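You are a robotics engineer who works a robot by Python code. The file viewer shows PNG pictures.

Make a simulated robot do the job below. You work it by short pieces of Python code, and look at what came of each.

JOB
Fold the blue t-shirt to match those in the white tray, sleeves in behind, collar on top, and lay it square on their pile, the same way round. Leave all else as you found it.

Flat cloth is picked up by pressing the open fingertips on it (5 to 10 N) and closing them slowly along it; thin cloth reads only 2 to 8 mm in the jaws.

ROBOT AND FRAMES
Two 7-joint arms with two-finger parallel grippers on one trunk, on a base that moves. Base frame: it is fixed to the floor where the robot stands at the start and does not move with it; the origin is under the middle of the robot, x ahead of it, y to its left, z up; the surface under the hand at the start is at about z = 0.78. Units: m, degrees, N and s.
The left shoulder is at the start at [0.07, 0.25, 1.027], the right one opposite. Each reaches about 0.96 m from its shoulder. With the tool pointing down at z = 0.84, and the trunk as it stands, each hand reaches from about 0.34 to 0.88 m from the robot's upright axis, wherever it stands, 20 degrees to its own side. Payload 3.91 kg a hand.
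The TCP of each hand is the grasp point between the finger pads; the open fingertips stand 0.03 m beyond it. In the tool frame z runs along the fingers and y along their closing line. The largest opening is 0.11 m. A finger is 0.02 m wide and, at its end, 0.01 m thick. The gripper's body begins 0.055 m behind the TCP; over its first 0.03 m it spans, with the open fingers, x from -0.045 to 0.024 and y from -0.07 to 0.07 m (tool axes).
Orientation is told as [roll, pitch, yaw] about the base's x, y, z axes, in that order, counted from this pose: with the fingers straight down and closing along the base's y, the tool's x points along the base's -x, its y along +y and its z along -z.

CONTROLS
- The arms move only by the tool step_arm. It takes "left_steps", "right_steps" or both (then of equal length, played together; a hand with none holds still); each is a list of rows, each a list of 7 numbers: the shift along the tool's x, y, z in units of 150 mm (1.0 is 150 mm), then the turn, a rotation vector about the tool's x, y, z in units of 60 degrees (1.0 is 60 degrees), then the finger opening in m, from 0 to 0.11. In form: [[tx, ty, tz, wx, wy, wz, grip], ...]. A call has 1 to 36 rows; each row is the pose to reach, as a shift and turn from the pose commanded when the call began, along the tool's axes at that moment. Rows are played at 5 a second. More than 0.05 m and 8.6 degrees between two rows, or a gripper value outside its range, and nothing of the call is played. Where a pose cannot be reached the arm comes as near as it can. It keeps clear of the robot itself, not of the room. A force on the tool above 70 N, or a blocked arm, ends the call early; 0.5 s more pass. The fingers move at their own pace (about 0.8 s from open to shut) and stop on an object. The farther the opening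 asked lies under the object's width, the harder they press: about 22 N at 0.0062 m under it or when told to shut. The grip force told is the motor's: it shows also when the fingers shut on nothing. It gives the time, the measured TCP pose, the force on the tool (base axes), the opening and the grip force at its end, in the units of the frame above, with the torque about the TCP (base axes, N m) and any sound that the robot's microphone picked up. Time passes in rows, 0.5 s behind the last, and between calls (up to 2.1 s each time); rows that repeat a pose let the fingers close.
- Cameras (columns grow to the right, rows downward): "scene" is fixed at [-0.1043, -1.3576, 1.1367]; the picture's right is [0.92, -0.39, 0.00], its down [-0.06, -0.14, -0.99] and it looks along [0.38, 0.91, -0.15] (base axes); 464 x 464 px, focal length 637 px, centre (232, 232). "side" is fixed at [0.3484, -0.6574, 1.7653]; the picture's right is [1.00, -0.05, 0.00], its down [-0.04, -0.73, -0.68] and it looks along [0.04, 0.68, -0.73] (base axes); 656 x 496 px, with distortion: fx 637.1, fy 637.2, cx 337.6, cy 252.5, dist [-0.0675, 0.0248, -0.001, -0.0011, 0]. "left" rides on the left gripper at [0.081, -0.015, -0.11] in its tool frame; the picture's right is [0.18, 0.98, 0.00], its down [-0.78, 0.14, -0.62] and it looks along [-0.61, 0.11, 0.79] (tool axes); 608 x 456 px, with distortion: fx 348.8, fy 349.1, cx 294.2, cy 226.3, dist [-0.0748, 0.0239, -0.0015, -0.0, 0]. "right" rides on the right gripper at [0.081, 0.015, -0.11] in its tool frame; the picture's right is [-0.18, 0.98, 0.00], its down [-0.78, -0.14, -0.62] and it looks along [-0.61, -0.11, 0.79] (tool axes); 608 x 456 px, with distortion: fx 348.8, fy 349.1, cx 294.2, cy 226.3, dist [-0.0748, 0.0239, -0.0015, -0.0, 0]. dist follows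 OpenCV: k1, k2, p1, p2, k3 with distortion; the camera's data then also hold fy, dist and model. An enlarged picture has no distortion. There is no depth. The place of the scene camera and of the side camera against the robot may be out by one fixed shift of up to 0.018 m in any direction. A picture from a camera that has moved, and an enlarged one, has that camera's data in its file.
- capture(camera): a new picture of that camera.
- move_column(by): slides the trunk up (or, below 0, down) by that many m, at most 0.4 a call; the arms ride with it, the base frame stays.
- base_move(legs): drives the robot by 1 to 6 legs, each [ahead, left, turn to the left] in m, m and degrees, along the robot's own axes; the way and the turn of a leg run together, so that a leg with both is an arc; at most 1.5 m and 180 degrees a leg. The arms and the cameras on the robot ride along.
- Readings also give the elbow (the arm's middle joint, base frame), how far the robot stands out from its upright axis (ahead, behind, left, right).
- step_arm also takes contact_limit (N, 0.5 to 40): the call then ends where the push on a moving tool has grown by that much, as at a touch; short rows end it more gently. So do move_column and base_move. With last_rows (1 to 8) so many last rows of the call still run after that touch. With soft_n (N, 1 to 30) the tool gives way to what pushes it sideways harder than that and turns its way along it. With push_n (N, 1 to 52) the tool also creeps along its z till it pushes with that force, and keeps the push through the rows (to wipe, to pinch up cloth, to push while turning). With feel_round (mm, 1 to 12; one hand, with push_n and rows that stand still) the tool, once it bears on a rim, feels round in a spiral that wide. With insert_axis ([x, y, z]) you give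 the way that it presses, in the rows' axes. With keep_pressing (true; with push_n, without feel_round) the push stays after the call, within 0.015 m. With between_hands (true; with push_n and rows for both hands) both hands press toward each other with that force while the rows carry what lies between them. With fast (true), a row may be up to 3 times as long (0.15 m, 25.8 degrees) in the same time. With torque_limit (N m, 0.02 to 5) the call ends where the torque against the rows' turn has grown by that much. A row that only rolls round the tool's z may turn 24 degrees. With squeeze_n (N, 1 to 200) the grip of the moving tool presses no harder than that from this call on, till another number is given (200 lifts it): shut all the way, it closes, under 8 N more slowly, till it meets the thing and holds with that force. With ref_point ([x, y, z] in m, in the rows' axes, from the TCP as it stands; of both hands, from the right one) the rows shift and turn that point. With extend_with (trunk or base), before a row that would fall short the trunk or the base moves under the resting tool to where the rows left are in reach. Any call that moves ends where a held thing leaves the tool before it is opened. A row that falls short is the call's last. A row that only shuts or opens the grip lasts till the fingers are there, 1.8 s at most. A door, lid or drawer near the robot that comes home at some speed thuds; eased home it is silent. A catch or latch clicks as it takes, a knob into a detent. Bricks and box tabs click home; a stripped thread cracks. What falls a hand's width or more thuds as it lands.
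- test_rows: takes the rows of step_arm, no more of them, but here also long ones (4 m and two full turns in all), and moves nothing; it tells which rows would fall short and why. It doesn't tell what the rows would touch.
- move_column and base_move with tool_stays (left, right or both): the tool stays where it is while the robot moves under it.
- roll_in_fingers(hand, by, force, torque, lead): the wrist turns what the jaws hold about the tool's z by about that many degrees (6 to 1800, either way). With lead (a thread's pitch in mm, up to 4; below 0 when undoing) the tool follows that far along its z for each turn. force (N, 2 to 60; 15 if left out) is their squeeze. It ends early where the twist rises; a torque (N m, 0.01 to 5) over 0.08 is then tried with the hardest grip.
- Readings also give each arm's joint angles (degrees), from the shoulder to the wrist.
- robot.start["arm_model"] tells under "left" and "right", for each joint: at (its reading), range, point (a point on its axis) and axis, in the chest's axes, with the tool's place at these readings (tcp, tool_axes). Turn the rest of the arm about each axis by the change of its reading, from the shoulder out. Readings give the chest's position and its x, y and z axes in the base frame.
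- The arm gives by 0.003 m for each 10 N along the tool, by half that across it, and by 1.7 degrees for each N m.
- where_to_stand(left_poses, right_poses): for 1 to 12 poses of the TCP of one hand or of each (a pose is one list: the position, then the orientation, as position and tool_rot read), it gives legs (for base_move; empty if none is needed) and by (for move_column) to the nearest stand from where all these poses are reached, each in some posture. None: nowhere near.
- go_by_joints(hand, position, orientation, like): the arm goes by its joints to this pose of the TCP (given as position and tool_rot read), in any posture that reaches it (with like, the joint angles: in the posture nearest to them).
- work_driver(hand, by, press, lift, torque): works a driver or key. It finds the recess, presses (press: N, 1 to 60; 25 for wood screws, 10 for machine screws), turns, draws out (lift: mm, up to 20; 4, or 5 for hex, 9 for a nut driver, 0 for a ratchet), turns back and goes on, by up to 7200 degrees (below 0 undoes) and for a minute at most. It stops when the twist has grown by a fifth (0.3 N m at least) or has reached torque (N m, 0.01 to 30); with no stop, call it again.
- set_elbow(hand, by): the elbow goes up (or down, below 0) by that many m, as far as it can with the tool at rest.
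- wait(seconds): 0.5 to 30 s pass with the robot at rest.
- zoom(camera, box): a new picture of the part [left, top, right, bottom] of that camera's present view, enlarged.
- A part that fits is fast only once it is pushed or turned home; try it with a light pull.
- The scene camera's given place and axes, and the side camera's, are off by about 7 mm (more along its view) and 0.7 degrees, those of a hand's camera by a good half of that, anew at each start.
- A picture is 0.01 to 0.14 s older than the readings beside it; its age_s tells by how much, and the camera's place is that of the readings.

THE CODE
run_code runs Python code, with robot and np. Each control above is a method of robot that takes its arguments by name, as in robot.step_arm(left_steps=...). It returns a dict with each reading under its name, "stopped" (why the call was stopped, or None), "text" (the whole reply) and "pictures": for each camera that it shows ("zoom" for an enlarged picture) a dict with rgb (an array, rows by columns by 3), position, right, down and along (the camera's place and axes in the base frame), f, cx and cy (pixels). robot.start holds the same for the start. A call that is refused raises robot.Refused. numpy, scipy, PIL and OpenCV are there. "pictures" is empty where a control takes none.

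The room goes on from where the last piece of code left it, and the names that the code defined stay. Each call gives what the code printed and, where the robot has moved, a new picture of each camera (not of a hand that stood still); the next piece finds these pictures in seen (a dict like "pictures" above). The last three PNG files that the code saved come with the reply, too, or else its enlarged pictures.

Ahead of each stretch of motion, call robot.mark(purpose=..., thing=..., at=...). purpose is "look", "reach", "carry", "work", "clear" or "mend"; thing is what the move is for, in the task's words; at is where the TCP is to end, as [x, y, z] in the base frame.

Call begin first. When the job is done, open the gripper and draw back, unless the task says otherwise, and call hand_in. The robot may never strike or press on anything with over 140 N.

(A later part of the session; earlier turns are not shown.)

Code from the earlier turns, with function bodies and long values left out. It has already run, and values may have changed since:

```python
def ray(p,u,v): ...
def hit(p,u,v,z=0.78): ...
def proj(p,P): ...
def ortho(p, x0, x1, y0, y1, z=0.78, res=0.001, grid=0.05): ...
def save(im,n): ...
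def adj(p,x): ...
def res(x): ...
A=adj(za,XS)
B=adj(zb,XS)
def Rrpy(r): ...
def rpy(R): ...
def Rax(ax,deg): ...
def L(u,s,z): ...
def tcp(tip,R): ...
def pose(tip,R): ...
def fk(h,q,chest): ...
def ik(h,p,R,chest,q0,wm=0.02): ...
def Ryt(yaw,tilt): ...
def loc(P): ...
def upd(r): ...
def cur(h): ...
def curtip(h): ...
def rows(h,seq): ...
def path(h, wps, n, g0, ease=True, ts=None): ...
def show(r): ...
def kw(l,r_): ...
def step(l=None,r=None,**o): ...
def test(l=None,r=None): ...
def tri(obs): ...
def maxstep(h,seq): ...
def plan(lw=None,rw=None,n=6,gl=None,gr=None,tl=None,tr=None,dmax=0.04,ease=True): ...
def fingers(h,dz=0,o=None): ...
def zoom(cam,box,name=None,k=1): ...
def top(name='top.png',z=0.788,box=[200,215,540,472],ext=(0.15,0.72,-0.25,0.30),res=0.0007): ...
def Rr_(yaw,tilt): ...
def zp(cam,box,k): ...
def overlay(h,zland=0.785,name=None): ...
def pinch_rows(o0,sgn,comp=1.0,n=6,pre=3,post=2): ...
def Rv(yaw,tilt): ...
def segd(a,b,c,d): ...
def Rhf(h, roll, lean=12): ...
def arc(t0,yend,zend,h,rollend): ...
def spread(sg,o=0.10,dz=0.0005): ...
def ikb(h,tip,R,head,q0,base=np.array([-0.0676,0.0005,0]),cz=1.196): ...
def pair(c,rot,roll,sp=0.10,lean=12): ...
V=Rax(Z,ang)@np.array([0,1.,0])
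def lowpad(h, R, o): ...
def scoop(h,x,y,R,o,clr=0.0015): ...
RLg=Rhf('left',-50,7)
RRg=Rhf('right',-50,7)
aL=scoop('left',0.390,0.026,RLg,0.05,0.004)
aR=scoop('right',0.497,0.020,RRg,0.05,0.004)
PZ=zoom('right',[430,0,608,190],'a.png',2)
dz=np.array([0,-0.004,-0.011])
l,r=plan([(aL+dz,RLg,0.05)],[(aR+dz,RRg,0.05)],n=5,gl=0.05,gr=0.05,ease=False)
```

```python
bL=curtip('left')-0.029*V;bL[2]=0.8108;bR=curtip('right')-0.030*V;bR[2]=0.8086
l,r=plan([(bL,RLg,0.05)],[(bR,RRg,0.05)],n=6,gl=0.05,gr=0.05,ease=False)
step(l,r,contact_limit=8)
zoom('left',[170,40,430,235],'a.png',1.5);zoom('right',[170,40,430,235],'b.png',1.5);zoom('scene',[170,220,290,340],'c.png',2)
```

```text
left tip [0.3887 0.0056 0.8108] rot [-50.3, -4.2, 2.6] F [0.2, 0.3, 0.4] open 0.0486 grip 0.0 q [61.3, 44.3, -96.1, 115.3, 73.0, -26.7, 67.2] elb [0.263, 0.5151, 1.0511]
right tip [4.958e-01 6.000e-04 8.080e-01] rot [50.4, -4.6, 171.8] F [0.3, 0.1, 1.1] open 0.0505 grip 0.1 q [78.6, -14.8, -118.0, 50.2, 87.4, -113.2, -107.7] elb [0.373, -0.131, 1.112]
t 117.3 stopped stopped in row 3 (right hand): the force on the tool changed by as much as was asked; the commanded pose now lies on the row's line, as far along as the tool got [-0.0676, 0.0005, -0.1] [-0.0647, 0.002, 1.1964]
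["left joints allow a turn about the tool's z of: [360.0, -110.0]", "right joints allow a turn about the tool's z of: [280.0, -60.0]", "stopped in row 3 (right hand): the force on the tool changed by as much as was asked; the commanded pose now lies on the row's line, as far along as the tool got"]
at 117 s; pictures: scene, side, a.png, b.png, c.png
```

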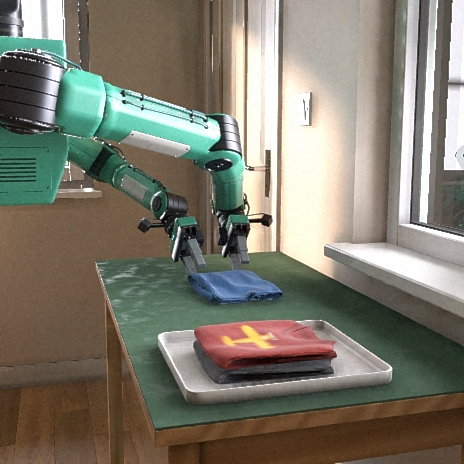

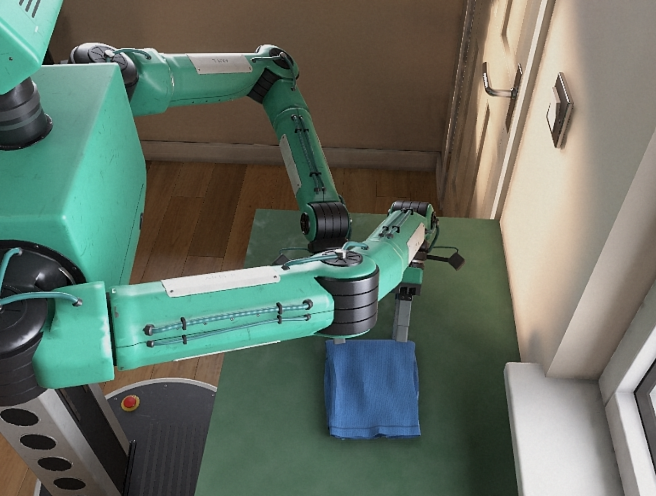

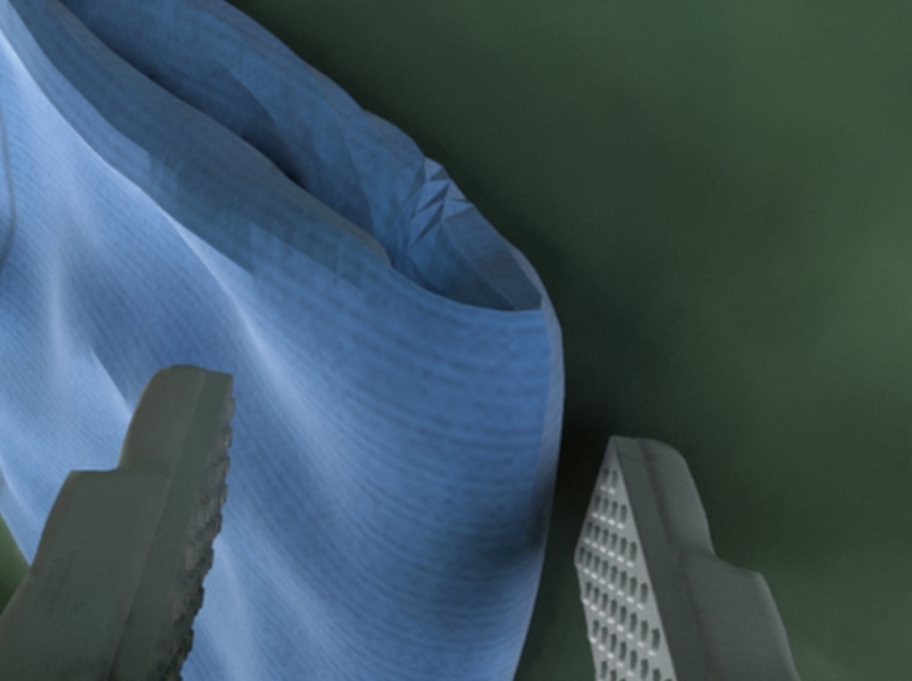

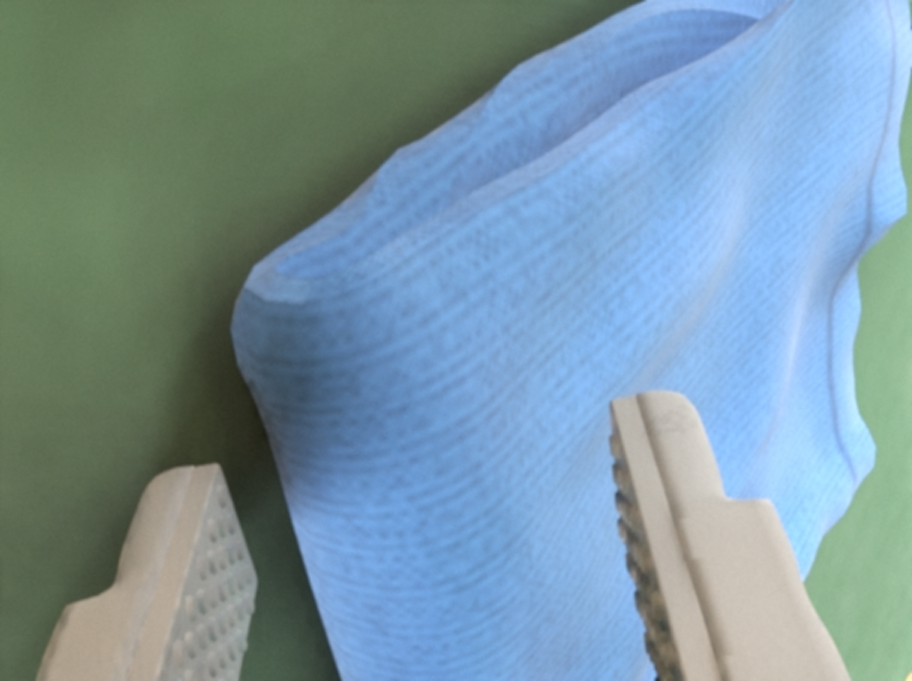

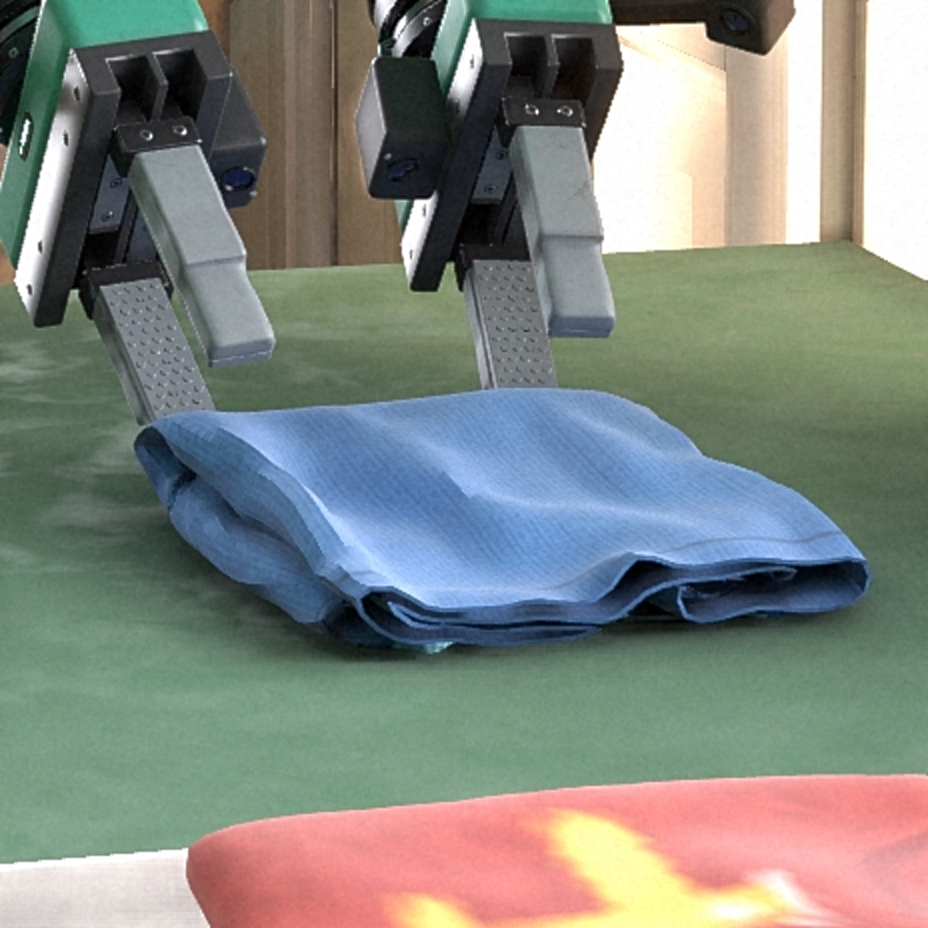

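```python
bL[2]=0.8113;bR[2]=0.8100
tL=curtip('left');tR=curtip('right')
l,r=plan([(np.r_[tL[:2],0.8114],RLg,0.05),(bL,RLg,0.05)],[(np.r_[tR[:2],0.8101],RRg,0.05),(bR,RRg,0.05)],n=7,gl=0.05,gr=0.05,tl=[0,1/7,1],tr=[0,1/7,1],ease=False)
step(l,r,contact_limit=10)
zoom('left',[170,40,430,235],'a.png',1.5);zoom('right',[170,40,430,235],'b.png',1.5);zoom('scene',[170,220,290,340],'c.png',2)
```

```text
left tip [ 0.3884 -0.0214  0.8117] rot [-50.1, -4.8, 2.6] F [-0.2, 0.1, -0.2] open 0.0486 grip 0.1 q [59.9, 40.6, -94.3, 114.7, 66.9, -28.9, 73.0] elb [0.274, 0.495, 1.037]
right tip [ 0.4942 -0.0262  0.8096] rot [49.9, -4.5, 171.9] F [0.0, 0.5, -0.1] open 0.0505 grip 0.0 q [79.8, -10.1, -117.2, 57.0, 87.0, -112.6, -105.3] elb [0.3832, -0.1631, 1.1177]
t 119.5 stopped None [-0.0676, 0.0005, -0.1] [-0.0646, 0.0016, 1.1964]
["left joints allow a turn about the tool's z of: [360.0, -110.0]", "right joints allow a turn about the tool's z of: [270.0, -60.0]"]
at 119 s; pictures: scene, right, left, side, a.png, b.png, c.png
```

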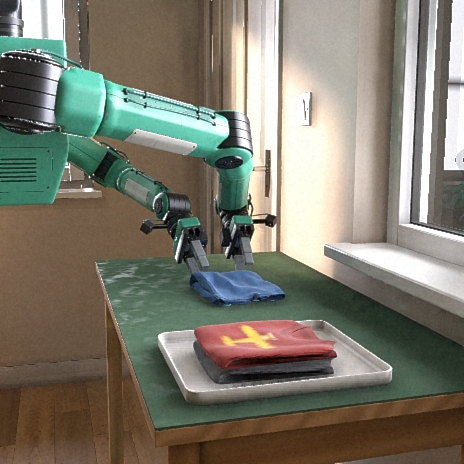

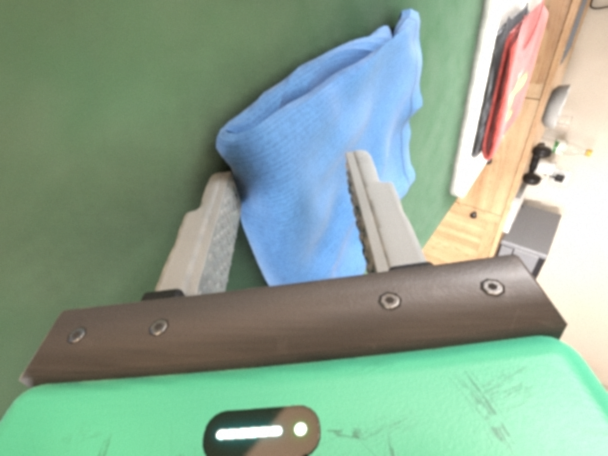

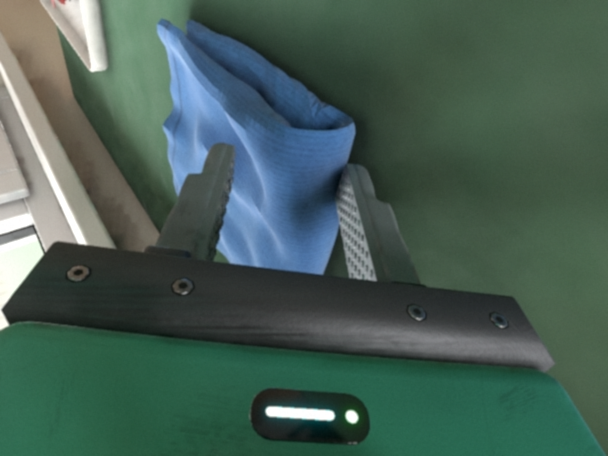

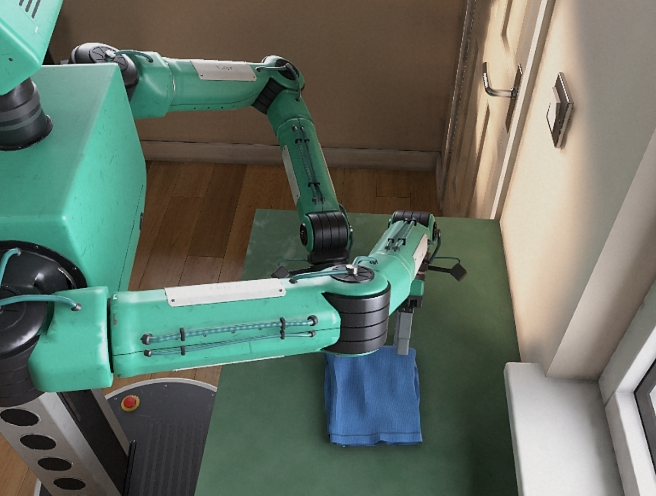

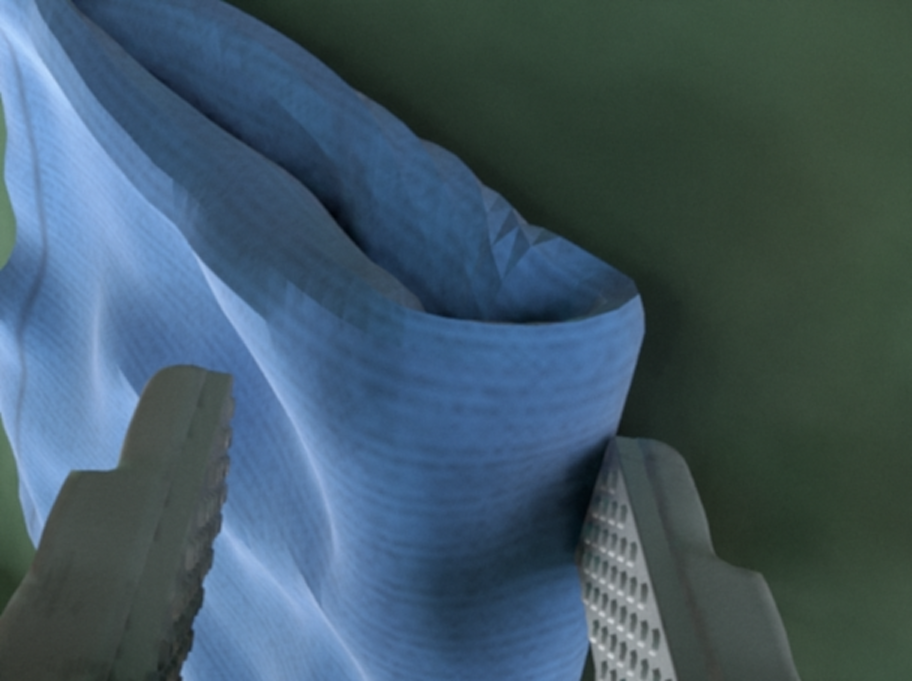

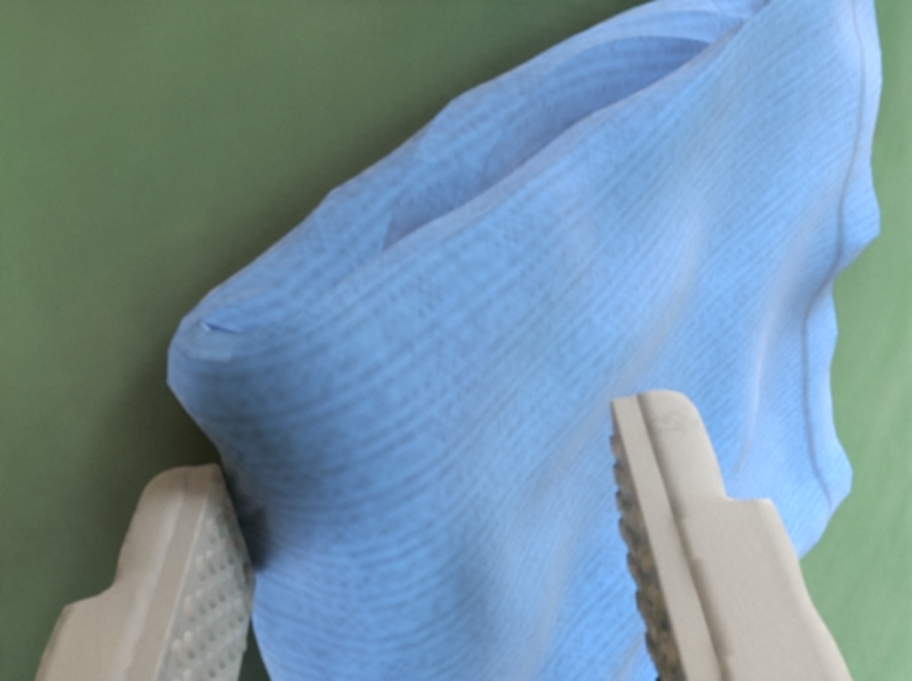

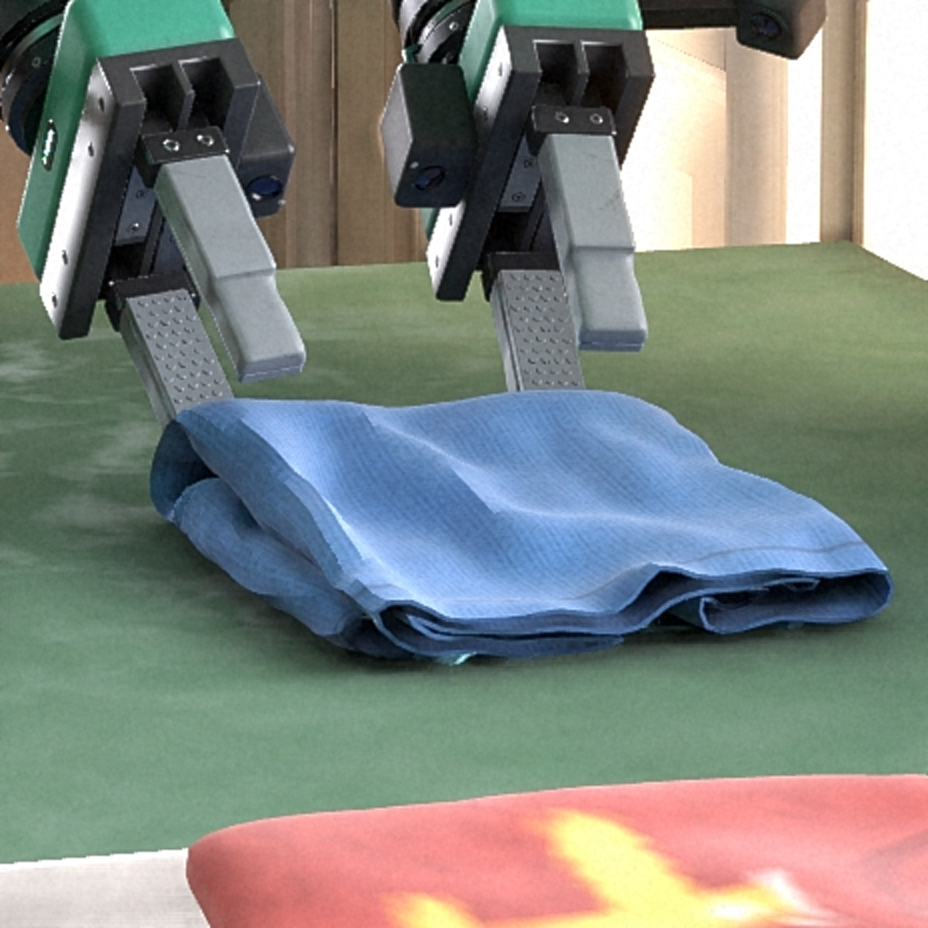

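```python
robot.mark(purpose='mend',thing='grip on the fold of the blue t-shirt, from above',at=[0.442,-0.033,0.82])
tL=curtip('left');tR=curtip('right')
RLh=Rhf('left',0,8);RRh=Rhf('right',0,8)
lw=[(tL+[0,0.010,0.012],Rhf('left',-45,7),0.05),(np.array([0.389,-0.022,0.838]),Rhf('left',-20,8),0.047),(np.array([0.389,-0.031,0.828]),RLh,0.046)]
rw=[(tR+[0,0.010,0.012],Rhf('right',-45,7),0.05),(np.array([0.495,-0.026,0.835]),Rhf('right',-20,8),0.047),(np.array([0.495,-0.036,0.825]),RRh,0.046)]
l,r=plan(lw,rw,n=10,tl=[0,.2,.62,1],tr=[0,.2,.62,1])
x=test(l,r)
if 'every row' in x['text']:
    step(l,r);pl=overlay('left',0.80);pr=overlay('right',0.797);zoom('scene',[180,230,290,340],'b.png',2)
```

```text
every row is in reach
left tip [ 0.3885 -0.0309  0.8271] rot [0.0, -8.0, -2.7] F [-0.4, 0.4, -1.8] open 0.0456 grip 0.0 q [78.3, 14.9, -101.5, 110.2, 65.8, -81.4, 96.3] elb [0.383, 0.334, 1.1129]
right tip [ 0.4955 -0.036   0.8237] rot [0.3, -7.5, 177.2] F [-0.8, -0.2, 0.5] open 0.0479 grip 0.1 q [82.9, 19.5, -102.9, 88.1, 90.6, -77.1, -108.7] elb [0.3811, -0.3649, 1.1451]
t 122.6 stopped None [-0.0676, 0.0005, -0.1] [-0.0642, -0.0002, 1.1965]
["left joints allow a turn about the tool's z of: [270.0, -100.0]", "right joints allow a turn about the tool's z of: [280.0, -60.0]"]
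at 123 s; pictures: scene, right, left, side, left.png, right.png, b.png
```

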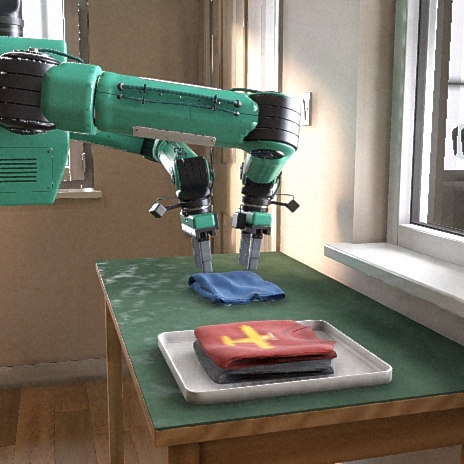

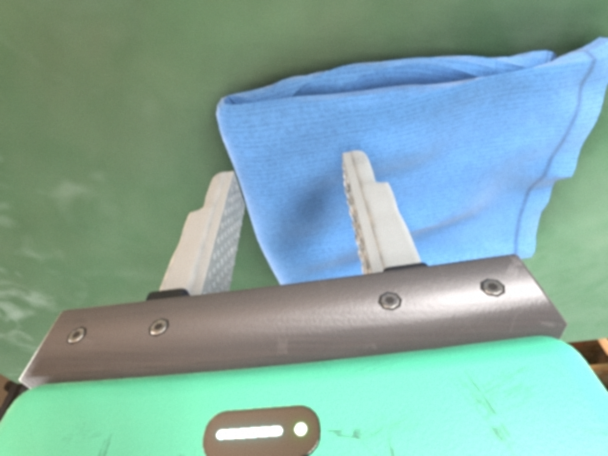

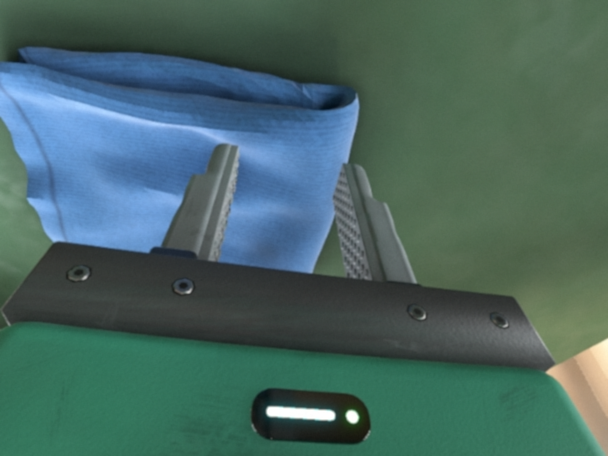

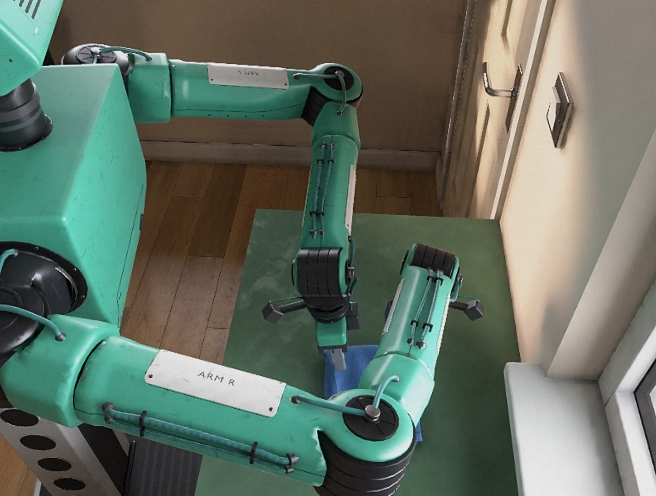

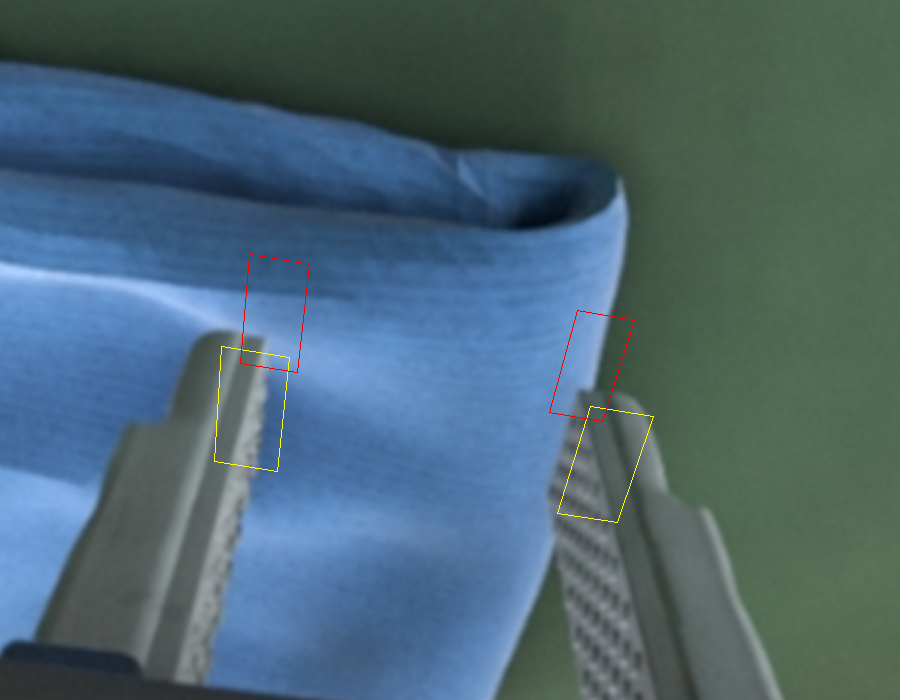

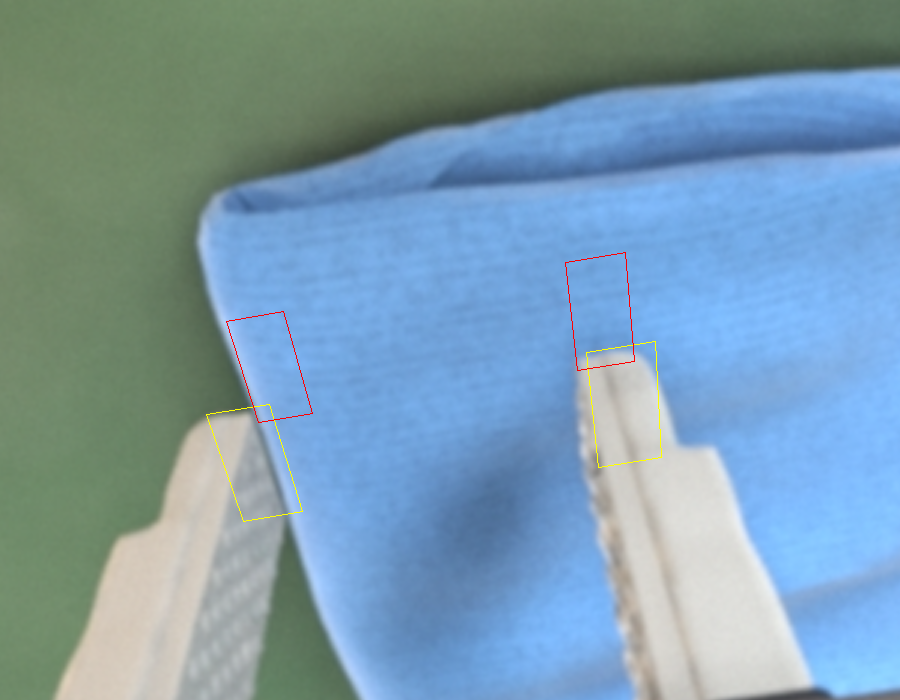

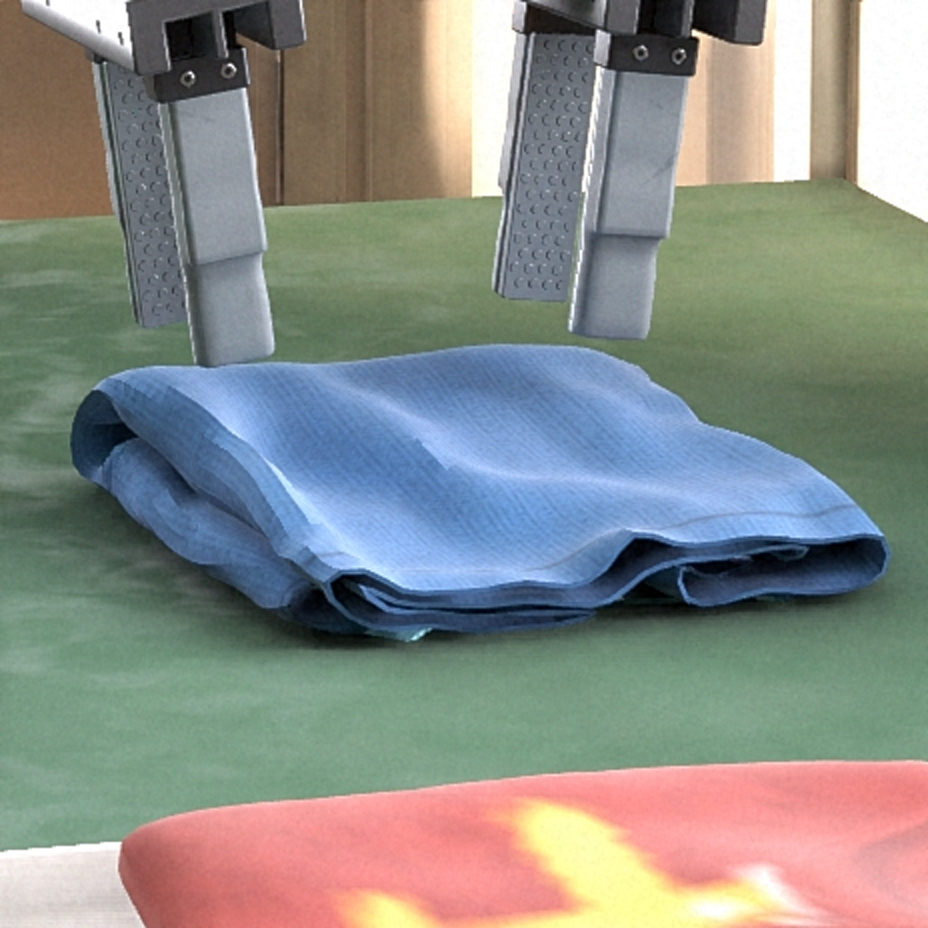

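```python
tL=curtip('left');tR=curtip('right')
l,r=plan([(np.array([0.389,-0.031,0.784]),RLh,0.046)],[(np.array([0.4955,-0.0355,0.7805]),RRh,0.046)],n=9,gl=0.046,gr=0.046,ease=False)
step(l,r,contact_limit=4)
zoom('left',[170,40,430,235],'a.png',1.5);zoom('right',[170,40,430,235],'b.png',1.5)
```

```text
left tip [ 0.3885 -0.0308  0.7943] rot [0.0, -8.0, -2.8] F [0.2, 0.0, 1.6] open 0.0456 grip 0.1 q [75.5, 14.6, -103.2, 108.1, 62.7, -79.6, 95.8] elb [0.3789, 0.3321, 1.092]
right tip [ 0.4948 -0.0353  0.7919] rot [-0.4, -8.0, 177.3] F [-0.3, 0.5, 3.5] open 0.0467 grip 0.1 q [80.9, 18.8, -104.5, 86.0, 90.0, -74.3, -110.0] elb [0.3801, -0.3602, 1.1279]
t 124.9 stopped stopped in row 9 (right hand): the force on the tool changed by as much as was asked; the commanded pose now lies on the row's line, as far along as the tool got [-0.0676, 0.0005, -0.1] [-0.0645, -0.0001, 1.1945]
["left joints allow a turn about the tool's z of: [280.0, -110.0]", "right joints allow a turn about the tool's z of: [280.0, -60.0]", "stopped in row 9 (right hand): the force on the tool changed by as much as was asked; the commanded pose now lies on the row's line, as far along as the tool got"]
at 125 s; pictures: scene, right, left, side, a.png, b.png
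```

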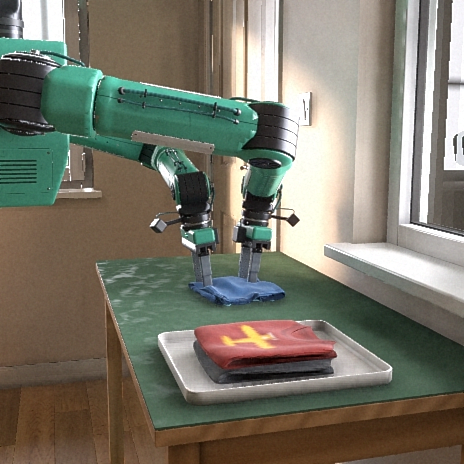

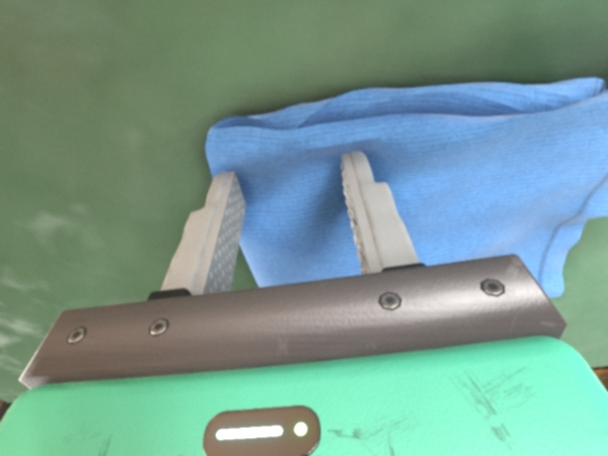

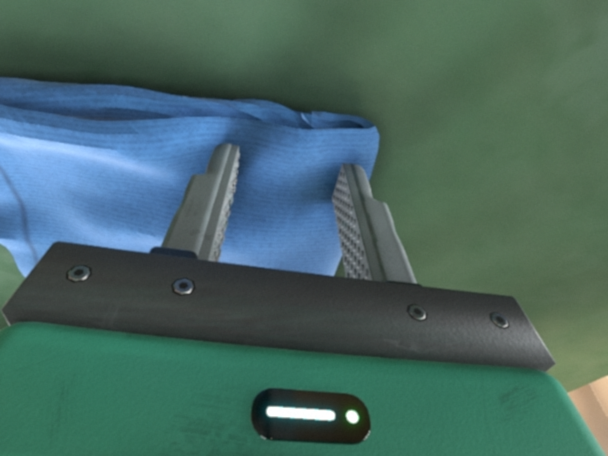

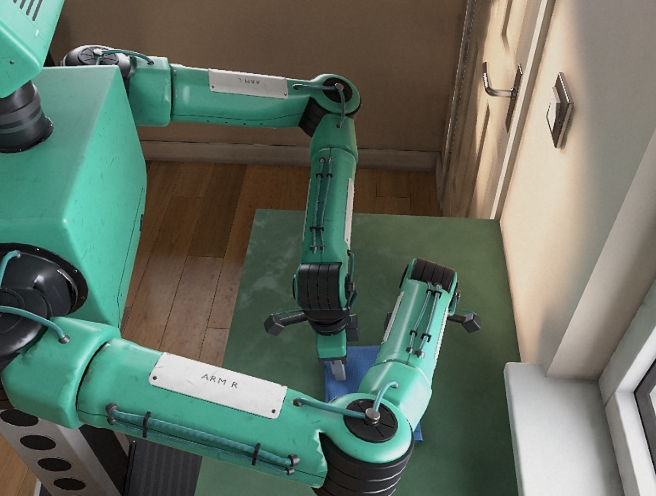

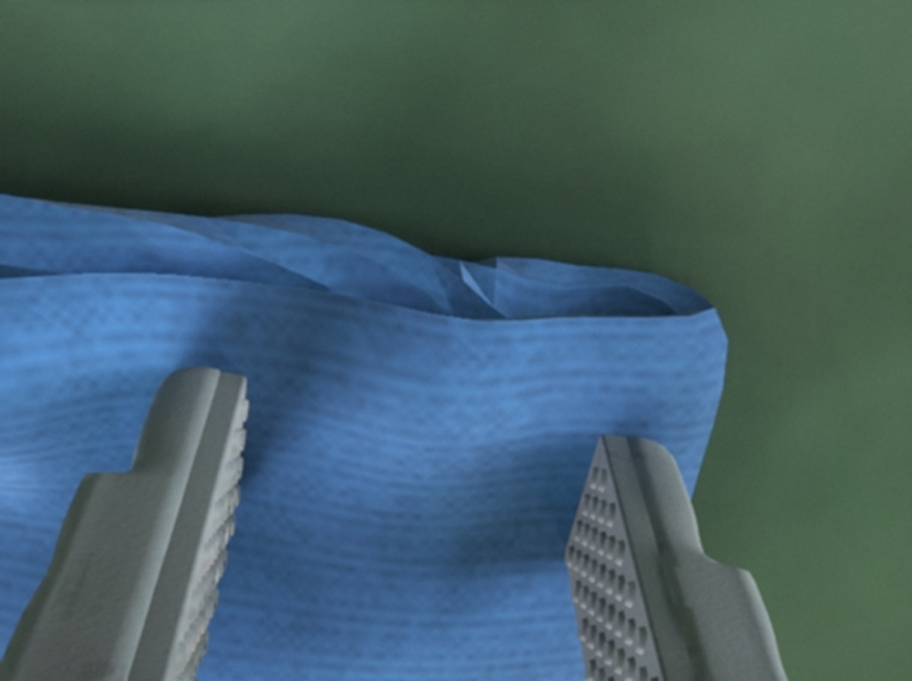

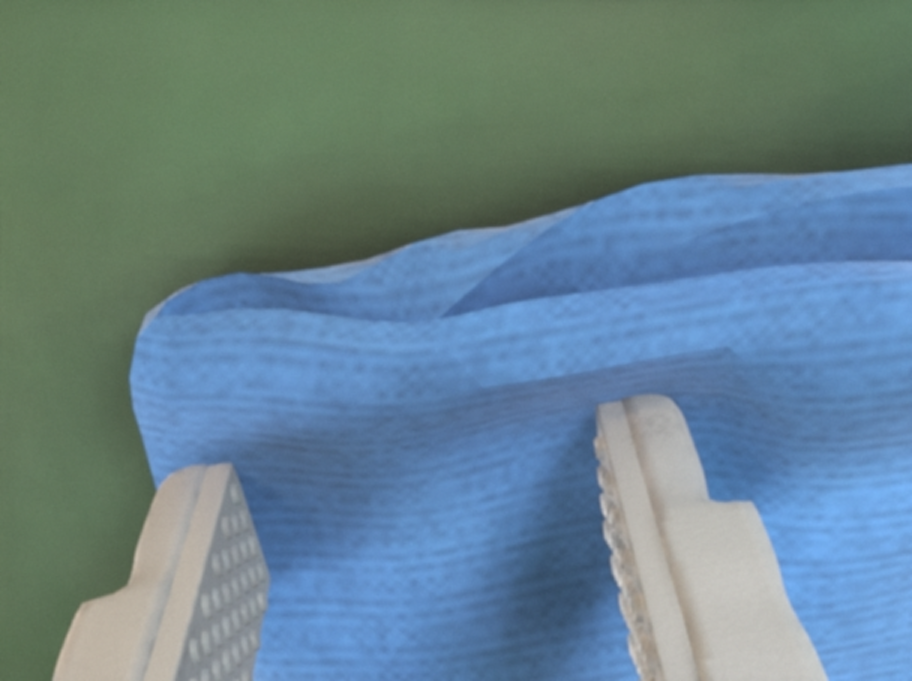

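```python
def pinch_rows(o0,sgn,oend=0.012,n=9,pre=4,post=2):
    out=[[0,0,0,0,0,0,o0]]*pre
    for i in range(1,n+1):
        o=o0*(1-i/n);ol=o0*(1-(i+0.3)/n);out.append([0,sgn*(o0-max(ol,oend))/2/0.15,0,0,0,0,o])
    return out+[out[-1]]*post
x=upd(robot.step_arm(left_steps=pinch_rows(0.046,-1),right_steps=pinch_rows(0.046,1),push_n=9));show(x)
zoom('left',[170,40,430,235],'a.png',1.5);zoom('right',[170,40,430,235],'b.png',1.5);zoom('scene',[180,230,290,340],'c.png',2)
```

```text
left tip [ 0.3889 -0.048   0.7917] rot [0.2, -8.1, -3.2] F [0.4, 1.8, 8.3] open 0.0087 grip 22.0 q [74.9, 12.1, -102.8, 105.7, 62.8, -80.0, 95.5] elb [0.3811, 0.3151, 1.0869]
right tip [ 0.4936 -0.0506  0.7899] rot [-0.6, -8.3, 177.4] F [-0.4, 2.2, 10.5] open 0.008 grip 13.9 q [80.4, 20.8, -104.2, 86.8, 89.8, -74.3, -111.3] elb [0.3751, -0.374, 1.1258]
t 133.2 stopped None [-0.0676, 0.0005, -0.1] [-0.0661, 0.0002, 1.1943]
["left joints allow a turn about the tool's z of: [280.0, -120.0]", "right joints allow a turn about the tool's z of: [280.0, -60.0]"]
at 133 s; pictures: scene, right, left, side, a.png, b.png, c.png
```

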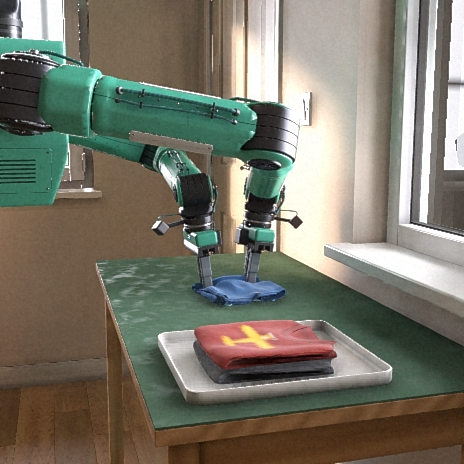

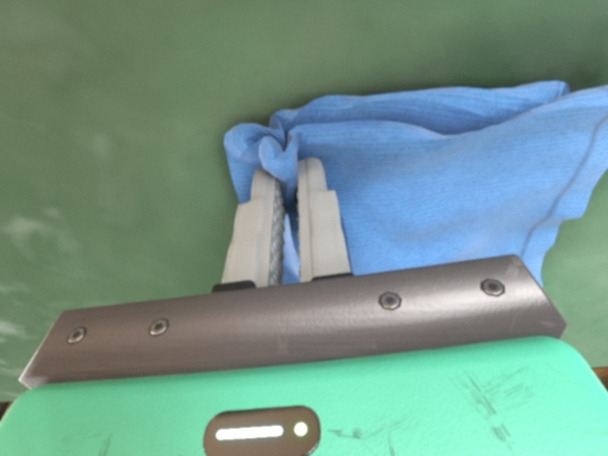

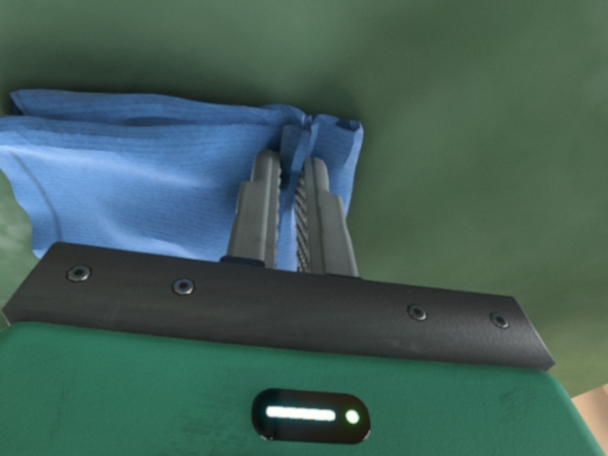

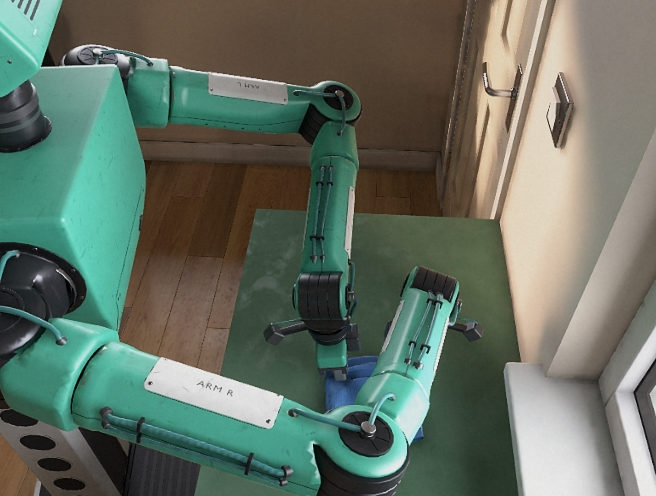

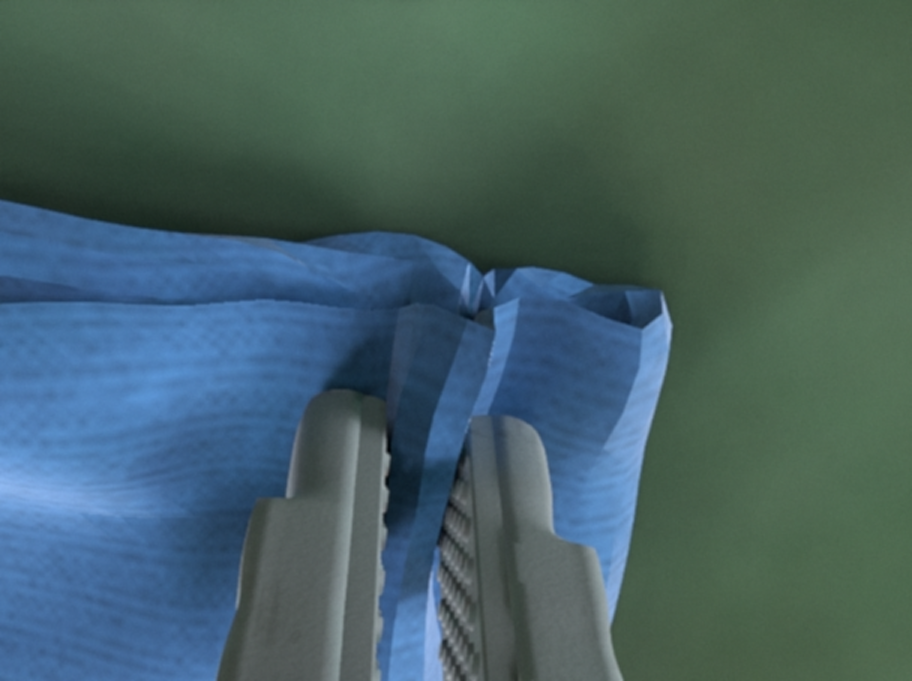

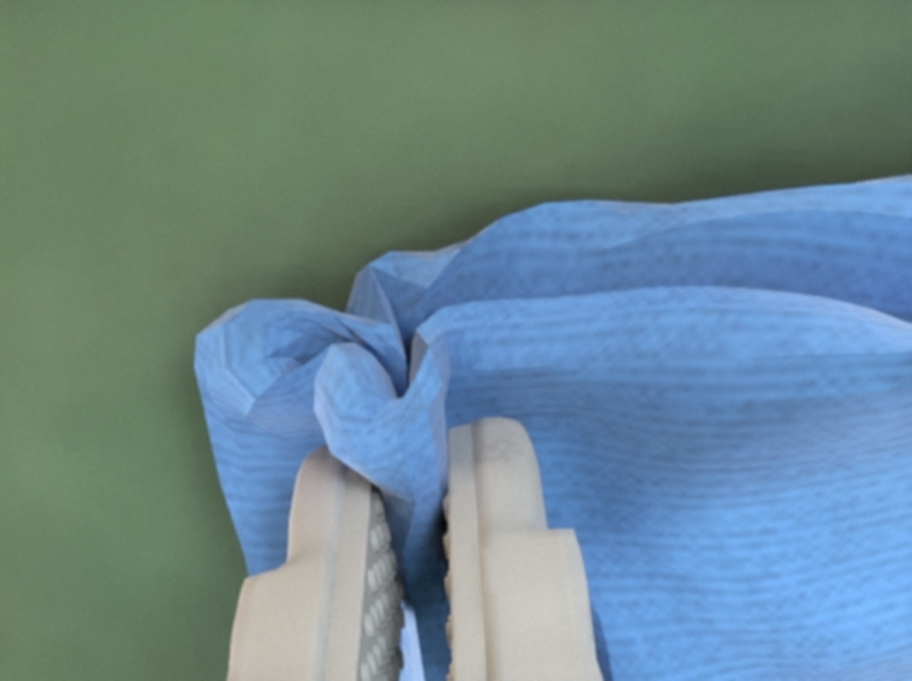

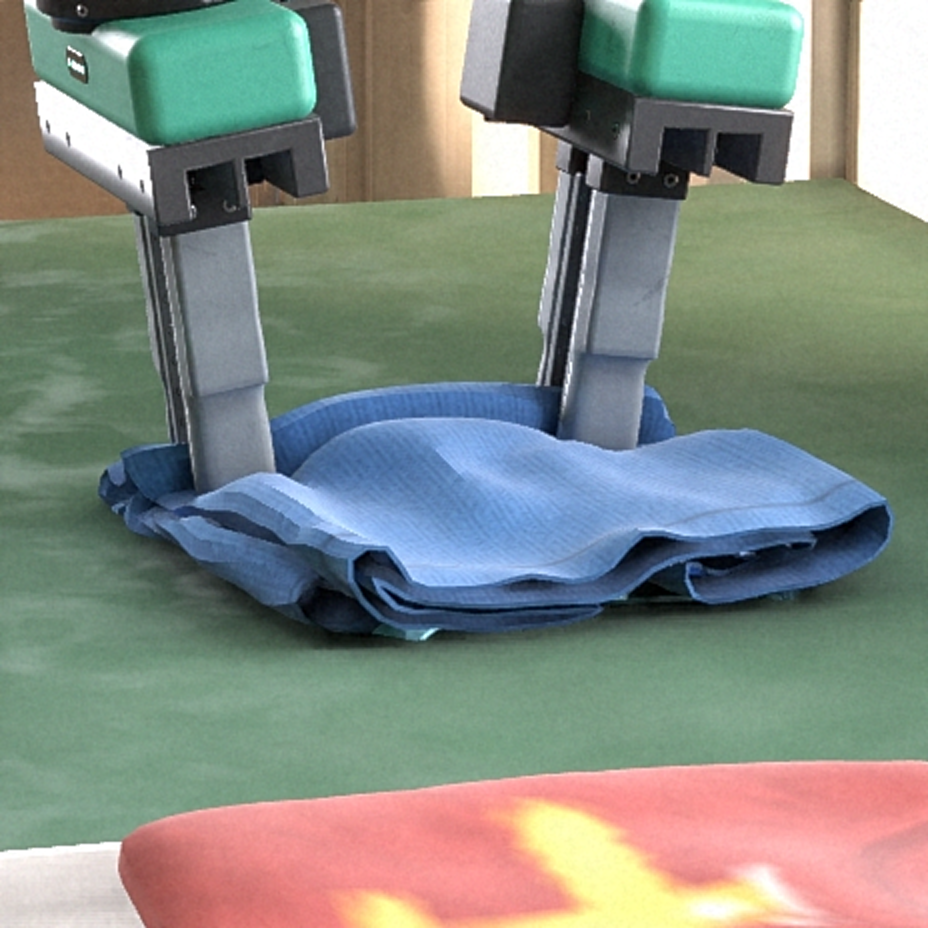

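```python
robot.mark(purpose='carry',thing='folded blue t-shirt',at=[0.441,-0.06,0.866])
tL=curtip('left');tR=curtip('right');GL0=tL.copy();GR0=tR.copy()
l,r=plan([(tL+[0,-0.008,0.045],RLh,0)],[(tR+[0,-0.008,0.045],RRh,0)],n=6,gl=0,gr=0)
step(l,r)
zoom('left',[170,0,430,195],'a.png',1.5);zoom('right',[170,0,430,195],'b.png',1.5);zoom('scene',[170,220,290,340],'c.png',2)
```

```text
left tip [ 0.3891 -0.0561  0.833 ] rot [-0.3, -7.7, -2.6] F [0.1, -0.3, -0.3] open 0.0087 grip 21.6 q [77.4, 11.8, -99.2, 107.6, 66.6, -83.3, 96.2] elb [0.3859, 0.312, 1.105]
right tip [ 0.493  -0.0605  0.8309] rot [0.2, -7.9, 177.2] F [0.0, -0.1, -0.4] open 0.0076 grip 13.0 q [83.6, 22.9, -102.5, 90.7, 91.1, -77.9, -109.7] elb [0.3739, -0.3879, 1.1481]
t 135.0 stopped None [-0.0676, 0.0005, -0.1] [-0.0643, -0.0005, 1.1942]
["left joints allow a turn about the tool's z of: [270.0, -100.0]", "right joints allow a turn about the tool's z of: [280.0, -60.0]"]
at 135 s; pictures: scene, right, left, side, a.png, b.png, c.png
```

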